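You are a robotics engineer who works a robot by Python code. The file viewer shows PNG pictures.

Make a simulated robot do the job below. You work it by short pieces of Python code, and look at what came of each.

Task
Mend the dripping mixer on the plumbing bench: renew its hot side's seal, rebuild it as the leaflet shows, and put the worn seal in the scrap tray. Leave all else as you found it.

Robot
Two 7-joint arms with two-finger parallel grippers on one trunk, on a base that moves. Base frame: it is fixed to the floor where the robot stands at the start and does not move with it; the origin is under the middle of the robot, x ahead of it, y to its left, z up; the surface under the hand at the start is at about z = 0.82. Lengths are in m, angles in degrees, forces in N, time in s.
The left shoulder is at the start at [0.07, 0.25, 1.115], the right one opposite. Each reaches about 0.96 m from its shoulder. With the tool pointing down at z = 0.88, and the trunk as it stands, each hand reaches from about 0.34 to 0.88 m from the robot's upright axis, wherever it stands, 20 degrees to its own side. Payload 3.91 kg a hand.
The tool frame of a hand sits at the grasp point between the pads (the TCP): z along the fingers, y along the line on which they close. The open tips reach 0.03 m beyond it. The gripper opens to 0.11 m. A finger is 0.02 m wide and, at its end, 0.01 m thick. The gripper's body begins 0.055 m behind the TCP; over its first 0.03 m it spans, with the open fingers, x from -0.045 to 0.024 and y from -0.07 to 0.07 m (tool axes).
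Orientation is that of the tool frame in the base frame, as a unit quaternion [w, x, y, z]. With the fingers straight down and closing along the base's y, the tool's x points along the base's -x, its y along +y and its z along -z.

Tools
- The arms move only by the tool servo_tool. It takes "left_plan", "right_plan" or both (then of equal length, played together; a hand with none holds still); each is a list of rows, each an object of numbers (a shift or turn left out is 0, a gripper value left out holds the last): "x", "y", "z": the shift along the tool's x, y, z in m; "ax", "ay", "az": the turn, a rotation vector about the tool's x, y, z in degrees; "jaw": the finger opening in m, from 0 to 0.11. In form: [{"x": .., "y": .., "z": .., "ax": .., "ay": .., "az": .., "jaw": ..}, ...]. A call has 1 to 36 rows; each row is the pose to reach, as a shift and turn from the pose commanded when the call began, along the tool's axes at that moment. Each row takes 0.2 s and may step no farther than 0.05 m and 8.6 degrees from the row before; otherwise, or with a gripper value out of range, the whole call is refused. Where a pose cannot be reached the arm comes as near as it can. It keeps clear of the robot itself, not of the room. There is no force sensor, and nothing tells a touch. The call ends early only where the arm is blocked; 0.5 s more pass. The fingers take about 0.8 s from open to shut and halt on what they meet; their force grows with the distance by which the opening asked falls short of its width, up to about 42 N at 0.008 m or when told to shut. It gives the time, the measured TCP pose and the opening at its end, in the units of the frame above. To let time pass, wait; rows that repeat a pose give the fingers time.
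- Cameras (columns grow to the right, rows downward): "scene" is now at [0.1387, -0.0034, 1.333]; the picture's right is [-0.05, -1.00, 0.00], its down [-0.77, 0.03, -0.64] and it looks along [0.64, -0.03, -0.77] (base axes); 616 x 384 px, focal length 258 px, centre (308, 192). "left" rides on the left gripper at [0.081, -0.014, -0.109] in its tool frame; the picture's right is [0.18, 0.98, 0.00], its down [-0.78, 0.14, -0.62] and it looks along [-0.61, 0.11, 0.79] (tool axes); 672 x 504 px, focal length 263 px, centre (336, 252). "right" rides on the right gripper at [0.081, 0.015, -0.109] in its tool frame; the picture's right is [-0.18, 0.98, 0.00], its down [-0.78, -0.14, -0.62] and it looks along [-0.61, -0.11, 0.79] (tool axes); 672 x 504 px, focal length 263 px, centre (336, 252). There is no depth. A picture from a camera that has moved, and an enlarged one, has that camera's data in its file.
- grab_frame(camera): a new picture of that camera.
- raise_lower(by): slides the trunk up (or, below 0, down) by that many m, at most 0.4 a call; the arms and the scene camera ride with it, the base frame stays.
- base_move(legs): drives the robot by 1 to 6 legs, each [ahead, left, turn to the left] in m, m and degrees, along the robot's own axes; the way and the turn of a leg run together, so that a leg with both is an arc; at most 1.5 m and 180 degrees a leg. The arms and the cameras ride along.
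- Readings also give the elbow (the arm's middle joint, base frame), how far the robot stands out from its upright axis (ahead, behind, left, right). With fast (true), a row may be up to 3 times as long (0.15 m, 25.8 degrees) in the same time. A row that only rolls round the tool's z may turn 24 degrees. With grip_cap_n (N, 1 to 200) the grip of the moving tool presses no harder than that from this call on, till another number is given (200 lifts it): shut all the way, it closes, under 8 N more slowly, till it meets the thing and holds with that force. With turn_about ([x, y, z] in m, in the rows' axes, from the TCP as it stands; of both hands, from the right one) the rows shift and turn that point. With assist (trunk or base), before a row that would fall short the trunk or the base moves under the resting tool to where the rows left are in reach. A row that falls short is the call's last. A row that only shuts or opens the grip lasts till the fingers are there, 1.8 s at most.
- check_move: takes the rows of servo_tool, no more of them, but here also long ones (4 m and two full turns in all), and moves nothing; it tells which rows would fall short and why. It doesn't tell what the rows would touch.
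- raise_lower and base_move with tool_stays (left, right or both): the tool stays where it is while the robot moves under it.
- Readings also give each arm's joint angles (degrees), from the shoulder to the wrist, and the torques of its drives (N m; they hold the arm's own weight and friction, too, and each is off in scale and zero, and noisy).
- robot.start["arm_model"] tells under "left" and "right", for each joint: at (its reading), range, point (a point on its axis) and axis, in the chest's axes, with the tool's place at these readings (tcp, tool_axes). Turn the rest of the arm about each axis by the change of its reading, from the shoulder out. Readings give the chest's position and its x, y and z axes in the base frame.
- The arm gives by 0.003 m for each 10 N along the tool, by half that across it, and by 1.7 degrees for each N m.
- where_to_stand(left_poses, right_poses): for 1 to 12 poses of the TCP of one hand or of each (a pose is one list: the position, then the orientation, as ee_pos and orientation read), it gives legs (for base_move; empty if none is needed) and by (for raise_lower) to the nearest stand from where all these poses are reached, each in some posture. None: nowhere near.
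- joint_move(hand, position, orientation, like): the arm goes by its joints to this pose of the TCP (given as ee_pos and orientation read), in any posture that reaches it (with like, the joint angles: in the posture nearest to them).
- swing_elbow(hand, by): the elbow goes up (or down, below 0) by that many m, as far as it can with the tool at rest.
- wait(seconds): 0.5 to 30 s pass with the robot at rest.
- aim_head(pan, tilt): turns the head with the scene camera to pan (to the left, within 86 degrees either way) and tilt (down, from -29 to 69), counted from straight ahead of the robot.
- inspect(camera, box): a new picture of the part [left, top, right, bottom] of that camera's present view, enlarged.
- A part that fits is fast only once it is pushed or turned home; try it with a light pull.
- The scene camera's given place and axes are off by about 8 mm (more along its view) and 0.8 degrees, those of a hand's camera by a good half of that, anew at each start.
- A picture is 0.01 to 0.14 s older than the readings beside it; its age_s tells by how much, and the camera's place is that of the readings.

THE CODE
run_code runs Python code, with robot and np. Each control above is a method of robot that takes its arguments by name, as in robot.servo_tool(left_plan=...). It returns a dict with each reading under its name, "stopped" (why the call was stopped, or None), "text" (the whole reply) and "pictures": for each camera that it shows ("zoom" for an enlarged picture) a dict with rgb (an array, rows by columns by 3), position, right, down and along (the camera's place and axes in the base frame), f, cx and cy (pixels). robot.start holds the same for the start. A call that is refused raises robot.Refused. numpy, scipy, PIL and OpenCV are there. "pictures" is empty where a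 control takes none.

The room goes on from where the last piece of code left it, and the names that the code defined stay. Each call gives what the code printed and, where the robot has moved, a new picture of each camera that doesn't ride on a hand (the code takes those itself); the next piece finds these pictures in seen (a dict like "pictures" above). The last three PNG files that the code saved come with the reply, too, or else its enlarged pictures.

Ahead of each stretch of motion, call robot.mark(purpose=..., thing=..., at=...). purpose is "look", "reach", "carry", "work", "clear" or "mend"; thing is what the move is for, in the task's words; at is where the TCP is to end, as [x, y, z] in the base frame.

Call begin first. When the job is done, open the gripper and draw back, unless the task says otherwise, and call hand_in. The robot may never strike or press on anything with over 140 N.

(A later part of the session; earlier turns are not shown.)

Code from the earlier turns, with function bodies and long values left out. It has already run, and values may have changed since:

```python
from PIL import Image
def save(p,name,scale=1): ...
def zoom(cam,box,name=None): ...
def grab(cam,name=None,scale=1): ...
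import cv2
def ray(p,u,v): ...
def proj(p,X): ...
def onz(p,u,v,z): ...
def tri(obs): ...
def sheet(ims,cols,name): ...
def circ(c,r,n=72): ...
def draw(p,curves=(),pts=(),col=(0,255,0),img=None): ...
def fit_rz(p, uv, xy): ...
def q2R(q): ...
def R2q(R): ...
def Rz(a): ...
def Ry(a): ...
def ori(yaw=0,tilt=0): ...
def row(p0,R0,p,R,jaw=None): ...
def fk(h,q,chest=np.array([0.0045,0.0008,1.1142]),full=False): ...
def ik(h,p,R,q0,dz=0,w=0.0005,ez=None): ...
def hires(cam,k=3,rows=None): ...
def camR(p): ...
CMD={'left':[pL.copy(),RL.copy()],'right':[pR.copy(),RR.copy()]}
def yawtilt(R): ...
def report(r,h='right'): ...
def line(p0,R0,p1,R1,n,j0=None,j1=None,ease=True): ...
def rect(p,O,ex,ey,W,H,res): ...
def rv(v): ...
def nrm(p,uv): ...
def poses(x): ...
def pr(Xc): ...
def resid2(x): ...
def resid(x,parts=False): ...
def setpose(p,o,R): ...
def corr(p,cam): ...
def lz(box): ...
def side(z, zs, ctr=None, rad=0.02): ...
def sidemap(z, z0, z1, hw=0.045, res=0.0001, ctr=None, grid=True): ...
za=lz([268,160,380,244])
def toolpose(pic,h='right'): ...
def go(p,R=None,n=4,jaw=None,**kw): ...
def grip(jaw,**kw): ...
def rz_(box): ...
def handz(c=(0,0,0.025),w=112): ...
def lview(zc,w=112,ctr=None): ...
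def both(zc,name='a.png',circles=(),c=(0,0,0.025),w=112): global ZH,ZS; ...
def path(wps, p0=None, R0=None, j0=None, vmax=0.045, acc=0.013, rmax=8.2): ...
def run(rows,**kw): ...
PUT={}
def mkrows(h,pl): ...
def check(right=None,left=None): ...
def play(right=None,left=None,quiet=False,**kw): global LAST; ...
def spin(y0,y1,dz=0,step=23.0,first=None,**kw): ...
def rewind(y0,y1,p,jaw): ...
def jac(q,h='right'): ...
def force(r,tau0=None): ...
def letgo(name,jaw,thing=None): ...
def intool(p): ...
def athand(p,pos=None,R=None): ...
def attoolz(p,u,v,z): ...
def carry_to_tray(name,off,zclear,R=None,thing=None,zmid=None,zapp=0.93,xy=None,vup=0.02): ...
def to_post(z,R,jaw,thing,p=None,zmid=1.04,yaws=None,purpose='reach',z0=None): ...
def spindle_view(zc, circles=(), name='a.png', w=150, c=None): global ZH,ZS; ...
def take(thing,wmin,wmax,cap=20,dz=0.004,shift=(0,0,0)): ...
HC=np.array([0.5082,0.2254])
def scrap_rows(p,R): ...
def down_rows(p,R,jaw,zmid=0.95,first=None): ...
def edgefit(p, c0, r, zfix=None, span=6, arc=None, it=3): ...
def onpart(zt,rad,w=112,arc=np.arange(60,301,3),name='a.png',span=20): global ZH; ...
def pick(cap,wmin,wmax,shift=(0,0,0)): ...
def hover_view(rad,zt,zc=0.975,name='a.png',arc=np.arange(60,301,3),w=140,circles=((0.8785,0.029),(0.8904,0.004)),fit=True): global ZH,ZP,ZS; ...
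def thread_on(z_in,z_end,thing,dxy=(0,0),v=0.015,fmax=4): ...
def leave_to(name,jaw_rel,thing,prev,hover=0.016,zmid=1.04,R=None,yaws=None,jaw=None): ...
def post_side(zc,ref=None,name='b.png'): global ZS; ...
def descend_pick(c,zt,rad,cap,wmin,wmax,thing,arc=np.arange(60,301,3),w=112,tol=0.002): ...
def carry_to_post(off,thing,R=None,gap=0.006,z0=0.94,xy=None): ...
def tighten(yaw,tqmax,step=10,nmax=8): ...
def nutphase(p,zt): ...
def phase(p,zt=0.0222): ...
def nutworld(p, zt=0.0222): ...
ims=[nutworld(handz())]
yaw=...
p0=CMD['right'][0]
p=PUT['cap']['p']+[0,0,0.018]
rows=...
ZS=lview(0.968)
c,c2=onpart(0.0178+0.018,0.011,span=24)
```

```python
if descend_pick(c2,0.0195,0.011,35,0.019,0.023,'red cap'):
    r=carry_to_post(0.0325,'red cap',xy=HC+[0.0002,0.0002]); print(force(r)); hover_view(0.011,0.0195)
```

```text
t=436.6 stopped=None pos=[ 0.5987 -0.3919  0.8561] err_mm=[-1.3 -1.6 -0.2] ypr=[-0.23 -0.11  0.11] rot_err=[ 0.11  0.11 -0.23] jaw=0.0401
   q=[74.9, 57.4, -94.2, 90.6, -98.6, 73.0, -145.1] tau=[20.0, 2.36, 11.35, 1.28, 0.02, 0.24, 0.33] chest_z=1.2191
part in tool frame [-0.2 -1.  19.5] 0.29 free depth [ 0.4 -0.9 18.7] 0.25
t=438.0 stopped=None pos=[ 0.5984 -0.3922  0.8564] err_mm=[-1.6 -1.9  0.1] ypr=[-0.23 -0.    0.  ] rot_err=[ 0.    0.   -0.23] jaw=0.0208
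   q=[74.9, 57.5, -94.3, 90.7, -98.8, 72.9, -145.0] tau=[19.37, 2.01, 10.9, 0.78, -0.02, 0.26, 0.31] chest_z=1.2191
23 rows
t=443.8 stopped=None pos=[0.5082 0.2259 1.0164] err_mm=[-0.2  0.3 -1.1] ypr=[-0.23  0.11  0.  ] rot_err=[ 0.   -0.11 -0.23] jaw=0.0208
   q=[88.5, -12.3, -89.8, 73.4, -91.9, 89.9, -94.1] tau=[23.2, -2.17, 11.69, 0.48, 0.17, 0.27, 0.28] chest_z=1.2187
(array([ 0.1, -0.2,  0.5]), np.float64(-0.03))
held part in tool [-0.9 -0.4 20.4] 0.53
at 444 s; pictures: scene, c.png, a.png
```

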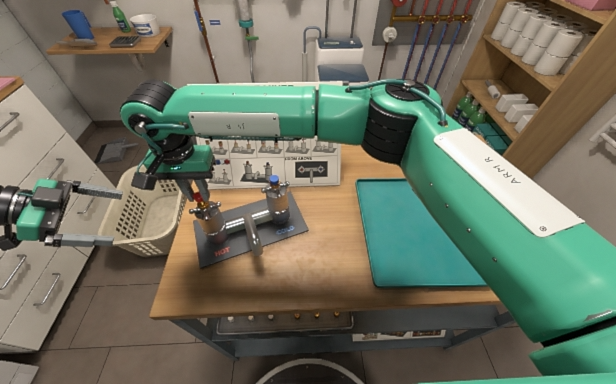

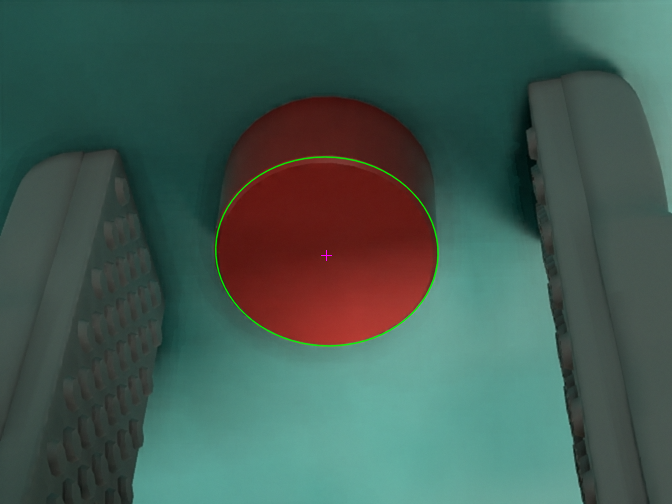

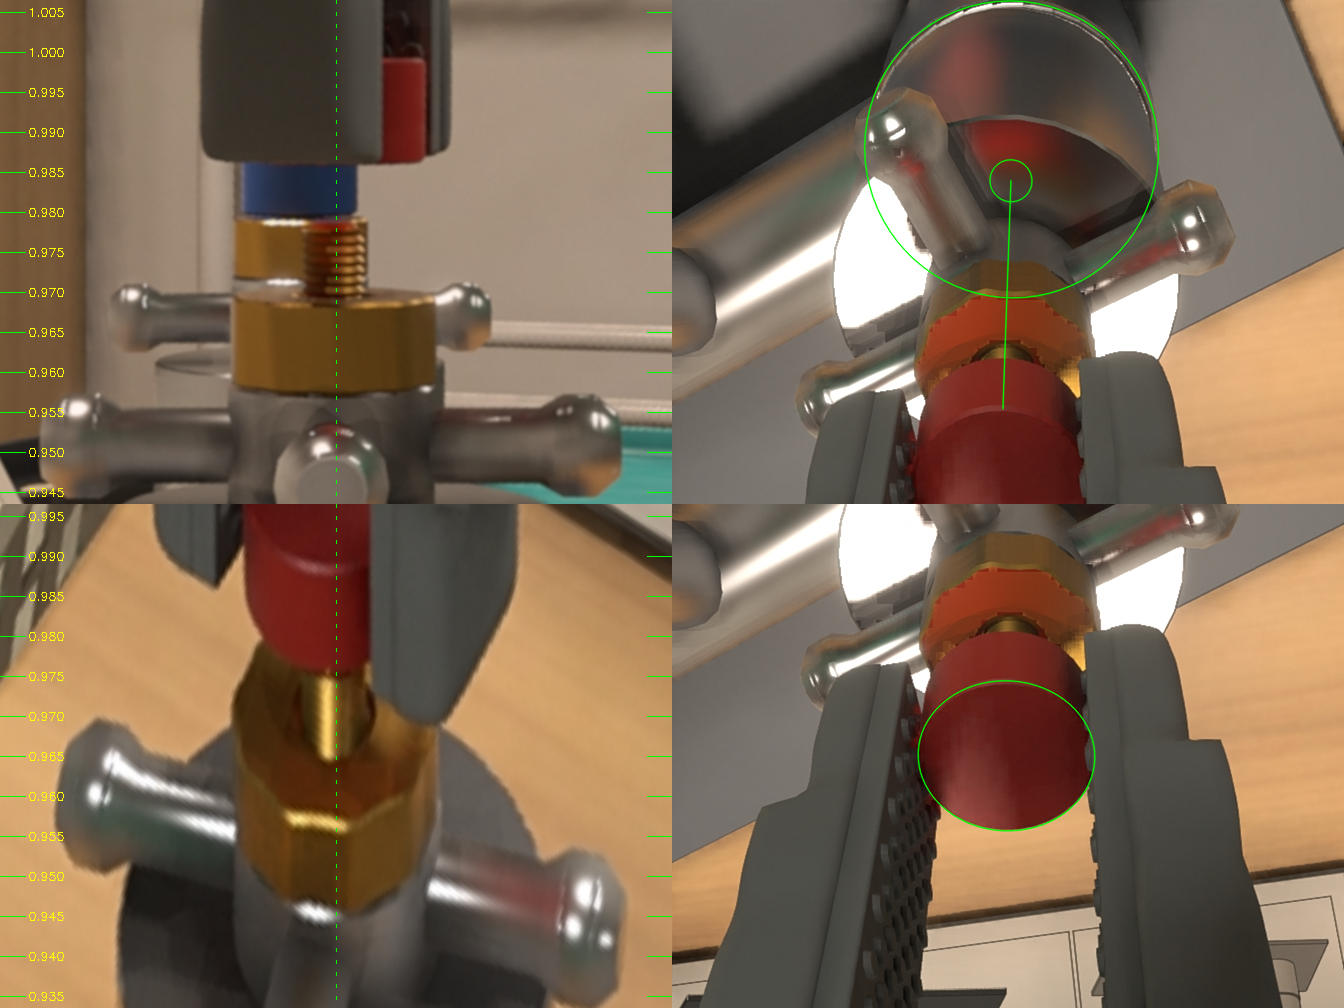

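```python
r=thread_on(1.0085,1.0015,'red cap',dxy=(0.0003,0),v=0.004) if False else None
xy=CMD['right'][0][:2]+[0.0003,0]
robot.mark(purpose='carry',thing='red cap',at=[*xy,1.0015])
r=run(path([dict(p=[*xy,1.0135],v=0.004),dict(p=[*xy,1.0045],v=0.004)])); print(force(r))
both(0.975)
```

```text
t=445.0 stopped=None pos=[0.5094 0.2264 1.0031] err_mm=[ 0.7  0.8 -1.4] ypr=[-0.23  0.   -0.11] rot_err=[-0.11  0.   -0.23] jaw=0.0208
   q=[87.6, -12.4, -90.7, 73.1, -92.5, 89.0, -94.3] tau=[22.8, -2.81, 11.27, 0.35, 0.01, 0.2, 0.34] chest_z=1.2187
(array([ 0.8,  0.3, -0.7]), np.float64(0.03))
cam-derived tool [0.5096 0.2268 1.0047] [-0.08  0.08 -0.01]
at 445 s; pictures: scene, a.png
```

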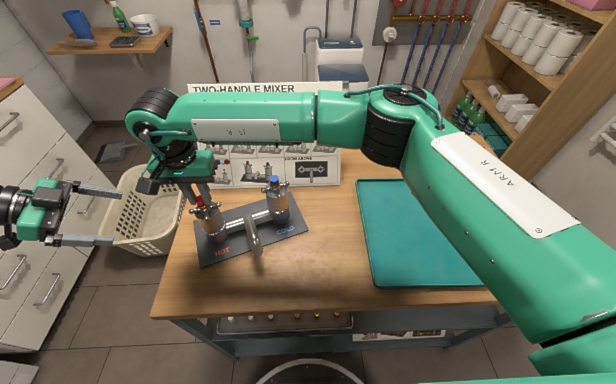

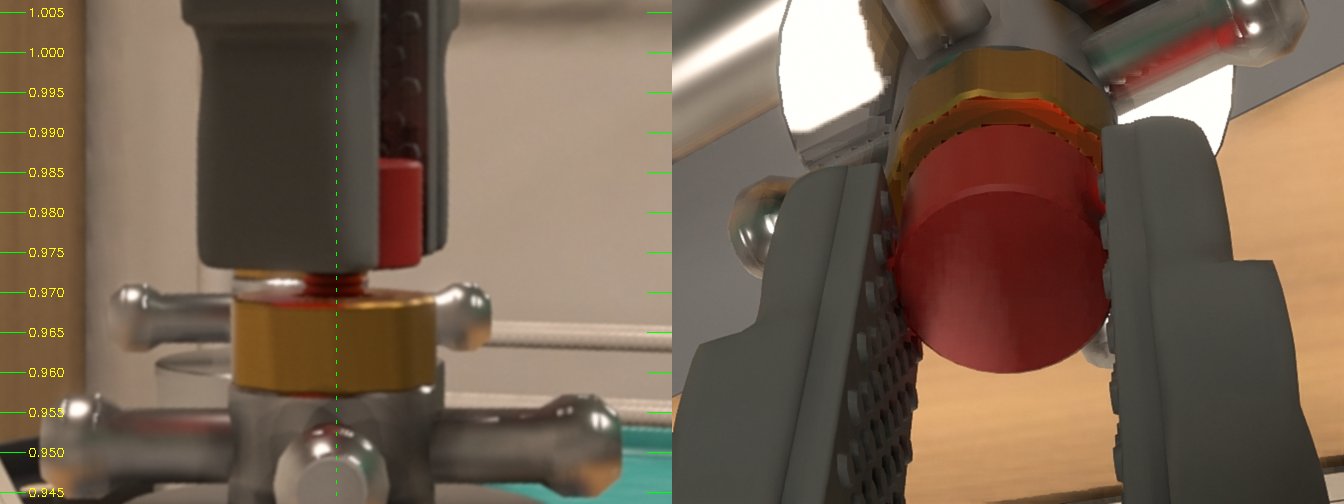

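```python
robot.mark(purpose='work',thing='red cap',at=[*xy,1.0015])
r=run(path([dict(p=[*xy,0.9975],v=0.0025)])); print(force(r))
both(0.975)
```

```text
t=445.8 stopped=None pos=[0.5088 0.2254 0.9996] err_mm=[ 0.1 -0.2  2.1] ypr=[-0.23  0.11  0.  ] rot_err=[ 0.   -0.11 -0.23] jaw=0.0208
   q=[87.3, -12.3, -91.0, 73.3, -92.9, 88.6, -94.1] tau=[19.52, -3.78, 8.68, 0.4, 0.31, 0.2, 0.25] chest_z=1.2189
(array([-0.6,  0.5, -7.8]), np.float64(-0.06))
cam-derived tool [0.5081 0.2256 1.0001] [-0.2   0.36  0.1 ]
at 446 s; pictures: scene, a.png
```

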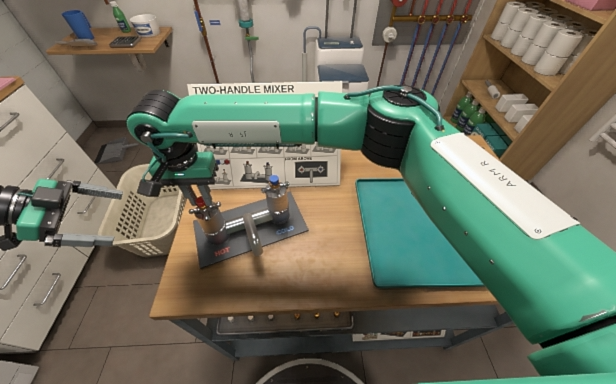

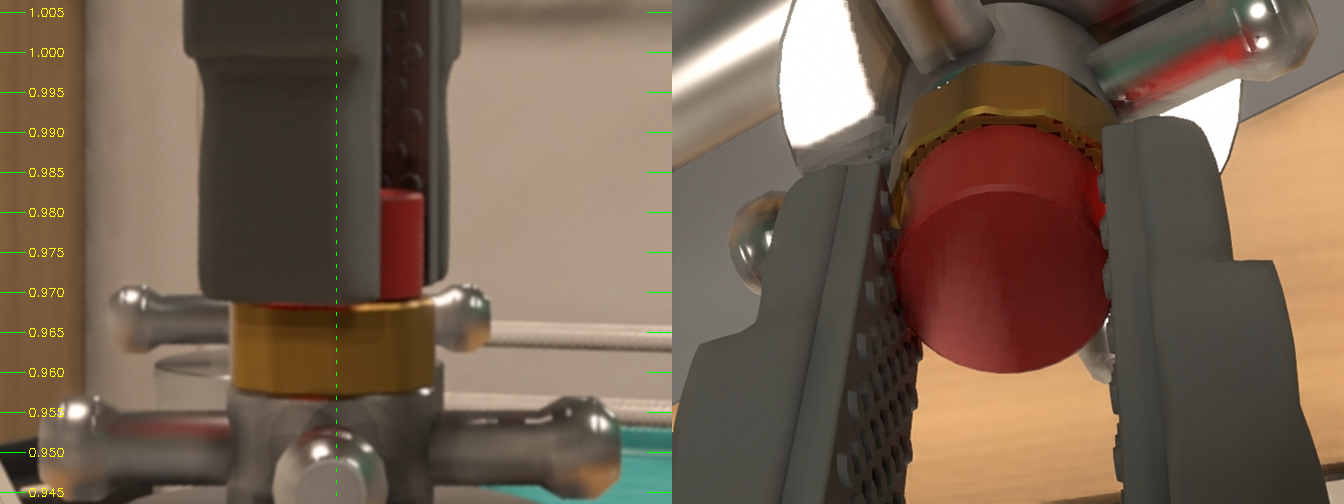

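```python
r=run(path([dict(p=[*xy,1.0022],v=0.0025)])); print(force(r))
both(0.975)
```

```text
t=446.5 stopped=None pos=[0.5084 0.2254 1.0016] err_mm=[-0.3 -0.2 -0.6] ypr=[-0.23  0.11  0.  ] rot_err=[ 0.   -0.11 -0.23] jaw=0.0208
   q=[87.4, -12.2, -90.9, 73.4, -92.7, 88.8, -94.1] tau=[23.22, -2.06, 11.7, 0.55, 0.09, 0.39, 0.36] chest_z=1.2186
(array([ 0.3, -0.7,  0.7]), np.float64(0.05))
cam-derived tool [0.5092 0.226  1.0018] [-0.05  0.23  0.04]
at 446 s; pictures: scene, a.png
```

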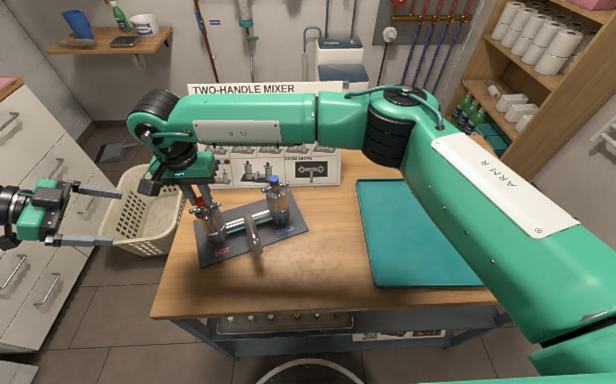

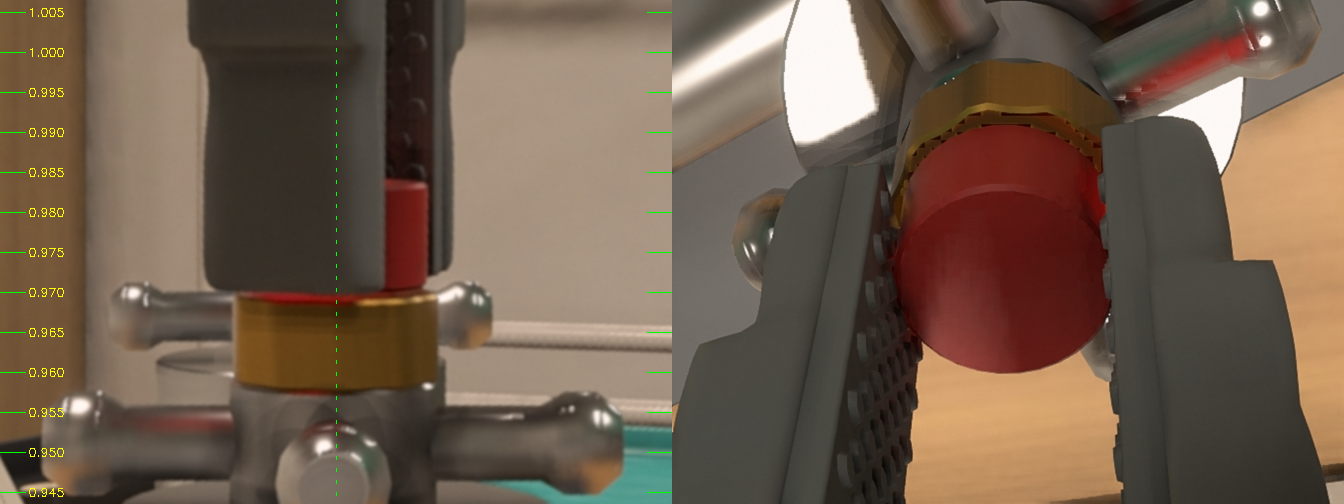

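```python
r=run(path([dict(p=[*xy,1.0032],v=0.0025)])); print(force(r))
both(0.975)
```

```text
t=447.0 stopped=None pos=[0.5085 0.2256 1.0025] err_mm=[-0.2  0.  -0.7] ypr=[-0.23  0.11  0.  ] rot_err=[ 0.   -0.11 -0.23] jaw=0.0208
   q=[87.5, -12.3, -90.8, 73.3, -92.6, 88.9, -94.2] tau=[23.36, -3.04, 11.69, -0.07, 0.18, 0.35, 0.27] chest_z=1.2187
(array([ 0. , -0.4,  0.8]), np.float64(-0.04))
cam-derived tool [0.5107 0.2256 1.0031] [-0.15  0.24 -0.01]
at 447 s; pictures: scene, a.png
```

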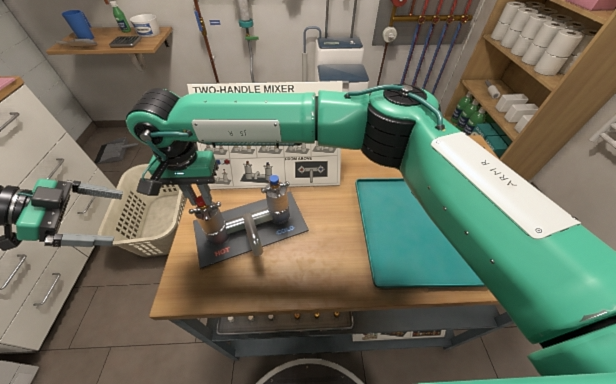

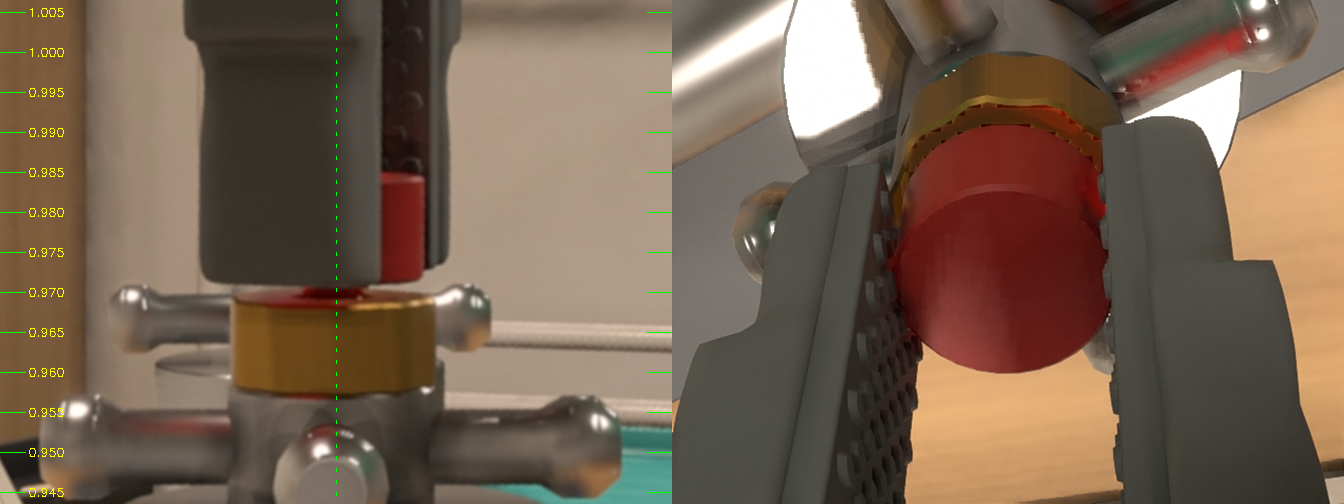

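```python
r=run(path([dict(p=[*xy,0.9935],v=0.003)])); print(force(r))
both(0.975)
```

```text
t=447.9 stopped=None pos=[0.5087 0.225  1.0006] err_mm=[ 0.  -0.6  7.1] ypr=[-0.23  0.11  0.11] rot_err=[ 0.11 -0.11 -0.23] jaw=0.0208
   q=[87.3, -12.3, -91.0, 73.0, -92.8, 88.5, -94.4] tau=[15.79, -1.52, 4.83, 0.52, 0.14, 0.51, 0.37] chest_z=1.2194
(array([  0.2,  -1.3, -17. ]), np.float64(0.06))
cam-derived tool [0.5096 0.2266 1.001 ] [-0.07  0.3   0.21]
at 448 s; pictures: scene, a.png
```

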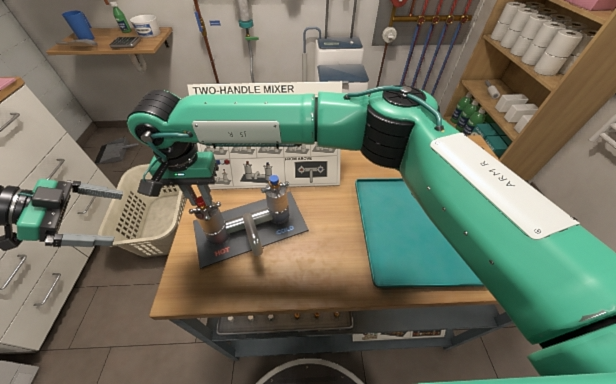

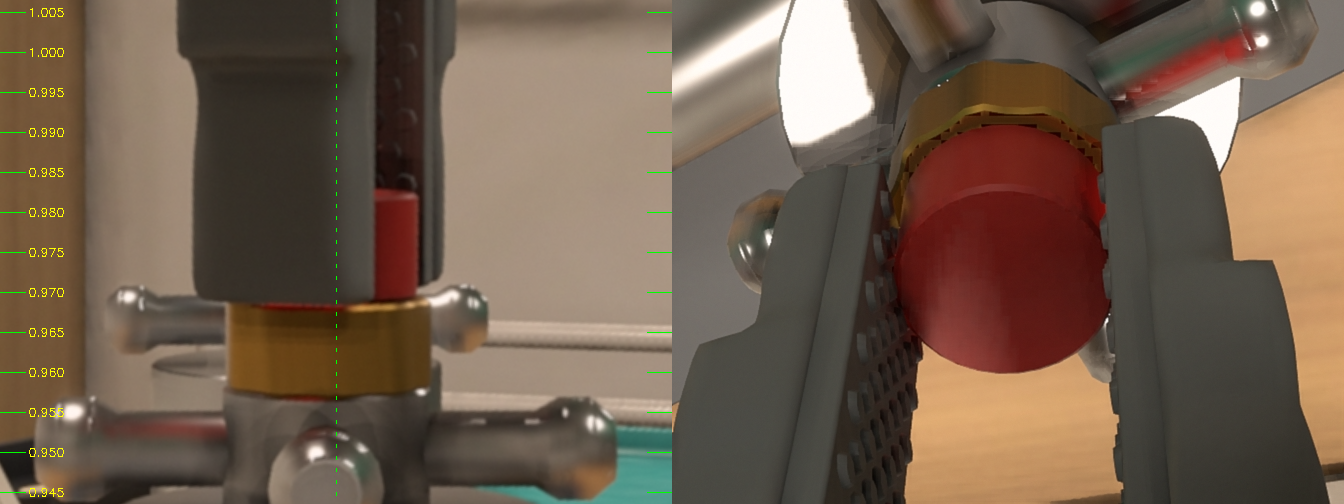

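```python
r=run(path([dict(p=[*xy,1.003],v=0.003)])); print(force(r))
both(0.975)
```

```text
t=448.9 stopped=None pos=[0.5101 0.225  1.0005] err_mm=[ 1.4 -0.6 -2.5] ypr=[-0.23  0.   -0.11] rot_err=[-0.11  0.   -0.23] jaw=0.0208
   q=[87.5, -12.4, -90.9, 73.2, -92.6, 88.8, -94.2] tau=[23.69, -3.29, 12.19, 1.29, 0.42, 0.15, 0.39] chest_z=1.2187
(array([-1.2,  0.5,  1.8]), np.float64(0.08))
cam-derived tool [0.5104 0.2264 1.0014] [-0.03  0.06 -0.11]
at 449 s; pictures: scene, a.png
```

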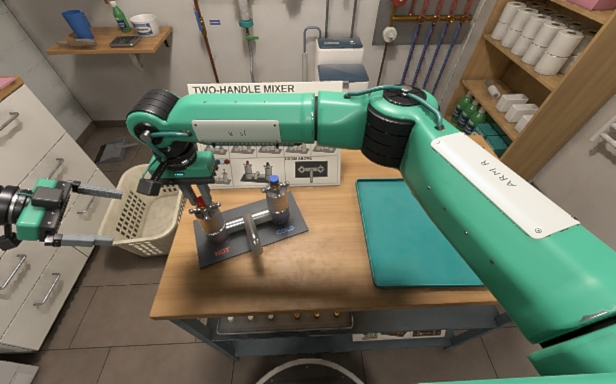

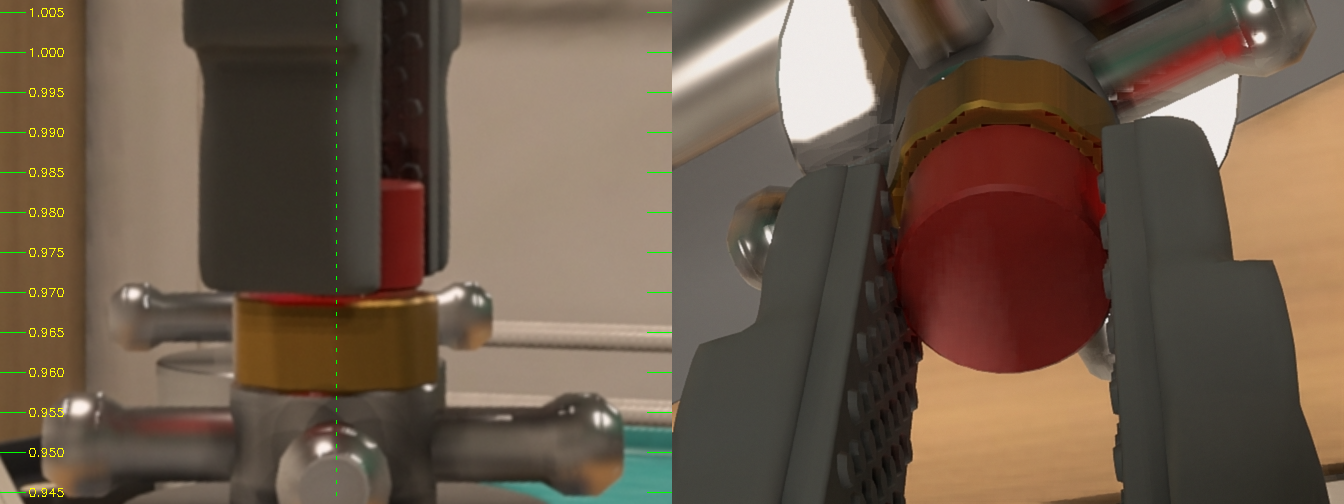

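```python
Za_=lview(0.975); Zh_=handz()
robot.mark(purpose='clear',thing='red cap',at=[*xy,1.003])
r=grip(0.04); print(force(r))
Zb_=lview(0.975); Zh2=handz()
print(edgefit(Zh_,[0,0,0.0195],0.011,span=10,arc=np.arange(60,301,3))[0],edgefit(Zh2,[0,0,0.0195],0.011,span=14,arc=np.arange(60,301,3))[0])
sheet([sidemap(z_,0.95,1.005,hw=0.024,res=0.00008)[:680,:600] for z_ in (Za_,Zb_,za)],3,'a.png')
sheet([Zh_['rgb'],Zh2['rgb']],2,'b.png')
```

```text
t=449.7 stopped=None pos=[0.5084 0.2254 1.0017] err_mm=[-0.3 -0.2 -1.3] ypr=[-0.23  0.   -0.11] rot_err=[-0.11  0.   -0.23] jaw=0.0398
   q=[87.5, -12.4, -90.9, 73.2, -92.5, 88.9, -94.2] tau=[22.58, -2.93, 11.33, 0.0, 0.09, 0.29, 0.27] chest_z=1.2189
(array([ 0.4, -0.1, -0.7]), np.float64(-0.04))
[-0.0022 -0.0007  0.0223] [-0.0007 -0.0004  0.02  ]
at 450 s; pictures: scene, a.png, b.png
```

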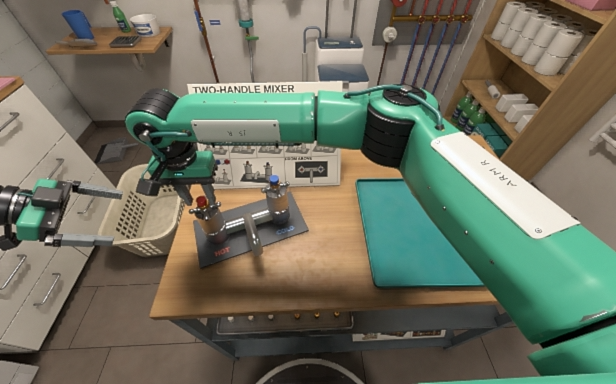

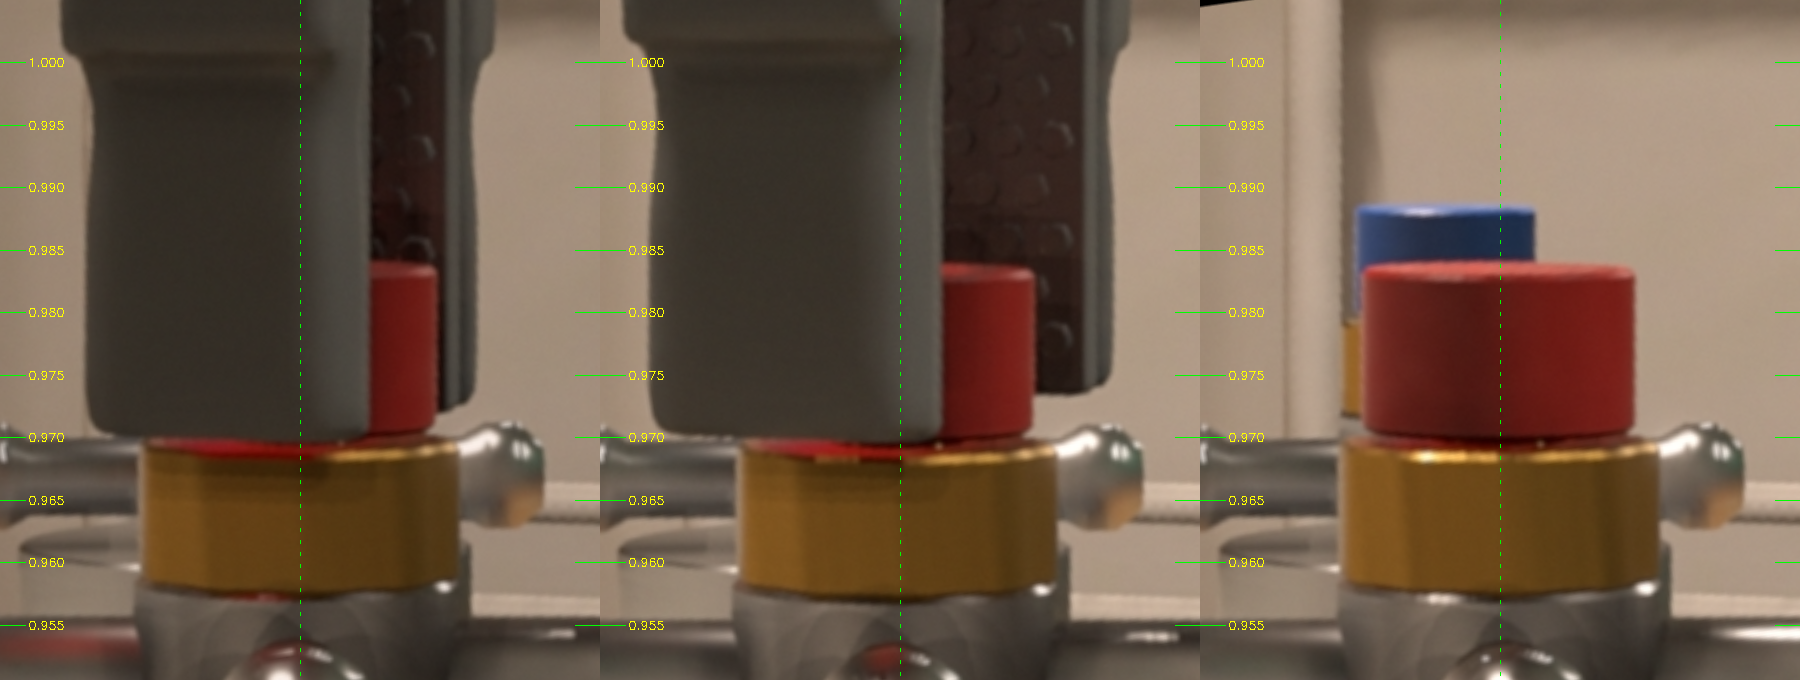

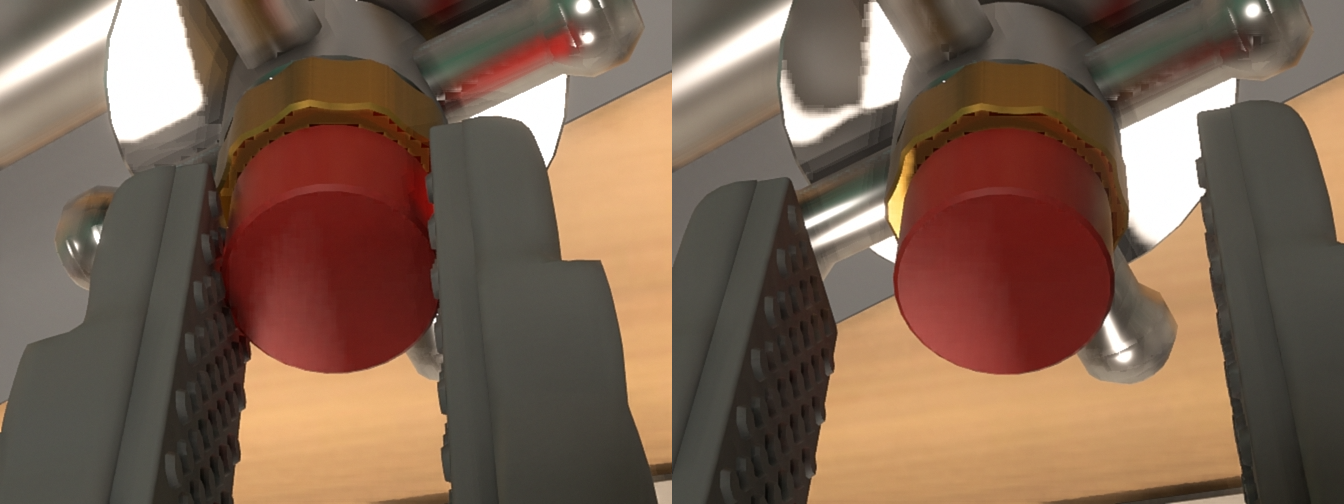

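```python
robot.mark(purpose='clear',thing='mixer',at=[0.45,0.0,1.09])
r=run(path([dict(p=[*xy,1.07],r=0.03),dict(p=[0.45,0.0,1.09],jaw=0.11)]))
z1=lview(0.915,w=200)
sheet([sidemap(z1,0.83,1.0,hw=0.06,res=0.0002)],1,'a.png')
f1=zoom('scene',[170,165,320,270]); f2=zoom('scene',[385,128,455,172]); f3=zoom('scene',[340,165,580,300])
sheet([f1['rgb'],f2['rgb'],f3['rgb'],zoom('scene',[180,75,350,190])['rgb']],2,'b.png')
Gc=athand(hires('right',2,rows=[0,1]))
Image.fromarray(rect(Gc,np.array([0.64,0.30,0.9505]),np.array([0,-1.,0]),np.array([-1.,0,0]),760,520,0.0004)).save('c.png')
```

```text
t=452.1 stopped=None pos=[ 0.449  -0.0009  1.0888] err_mm=[-1.  -0.9 -1.2] ypr=[-0.23 -0.    0.11] rot_err=[ 0.11  0.   -0.23] jaw=0.1079
   q=[92.7, 20.6, -83.3, 114.2, -84.7, 95.6, -85.7] tau=[21.99, -2.08, 11.1, -1.08, 0.15, 0.35, 0.35] chest_z=1.2194
at 452 s; pictures: scene, a.png, b.png, c.png
```

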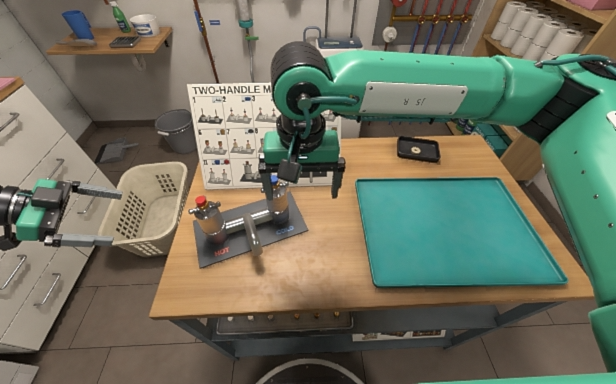

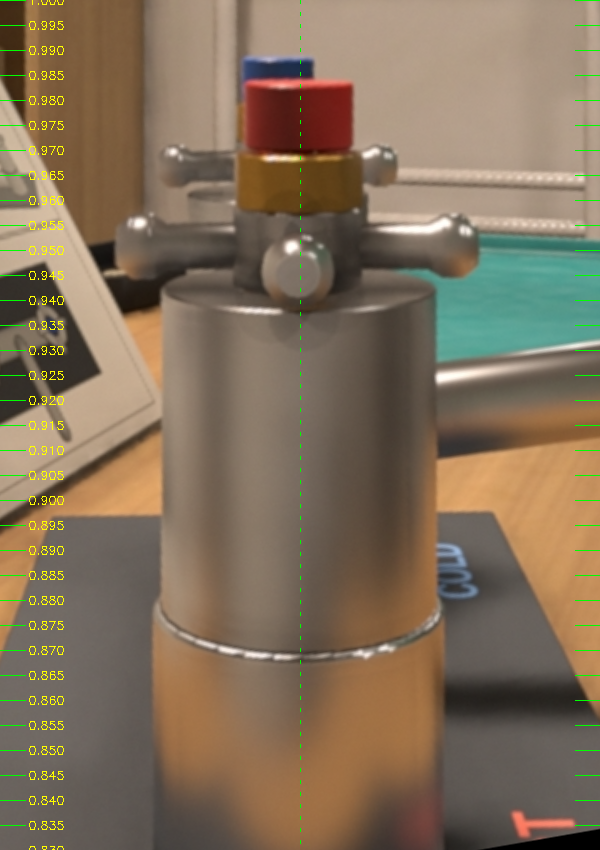

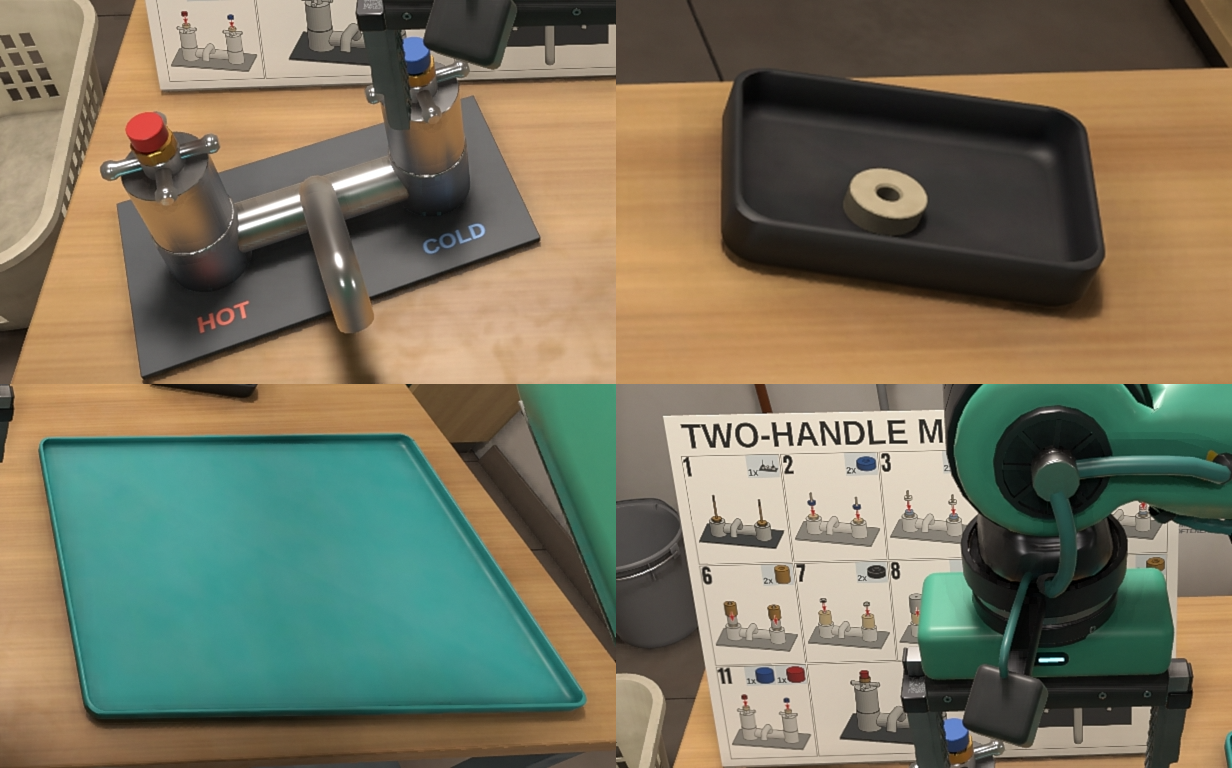

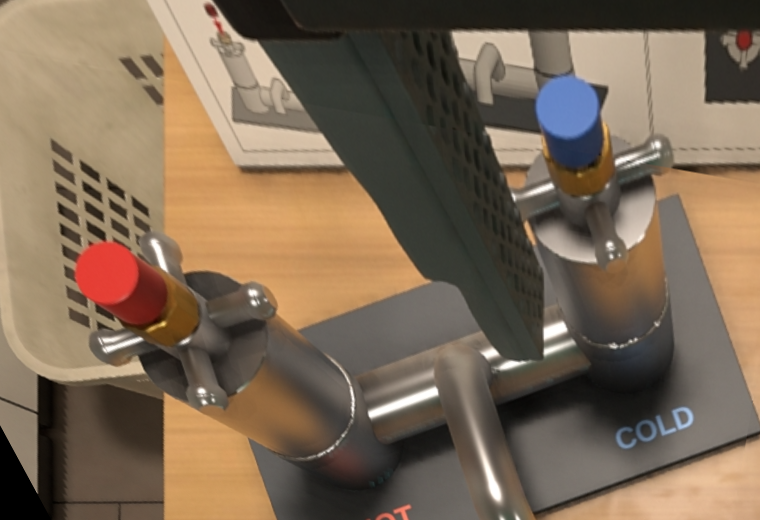

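Request:
hand_in()

```text
Handed in.
```

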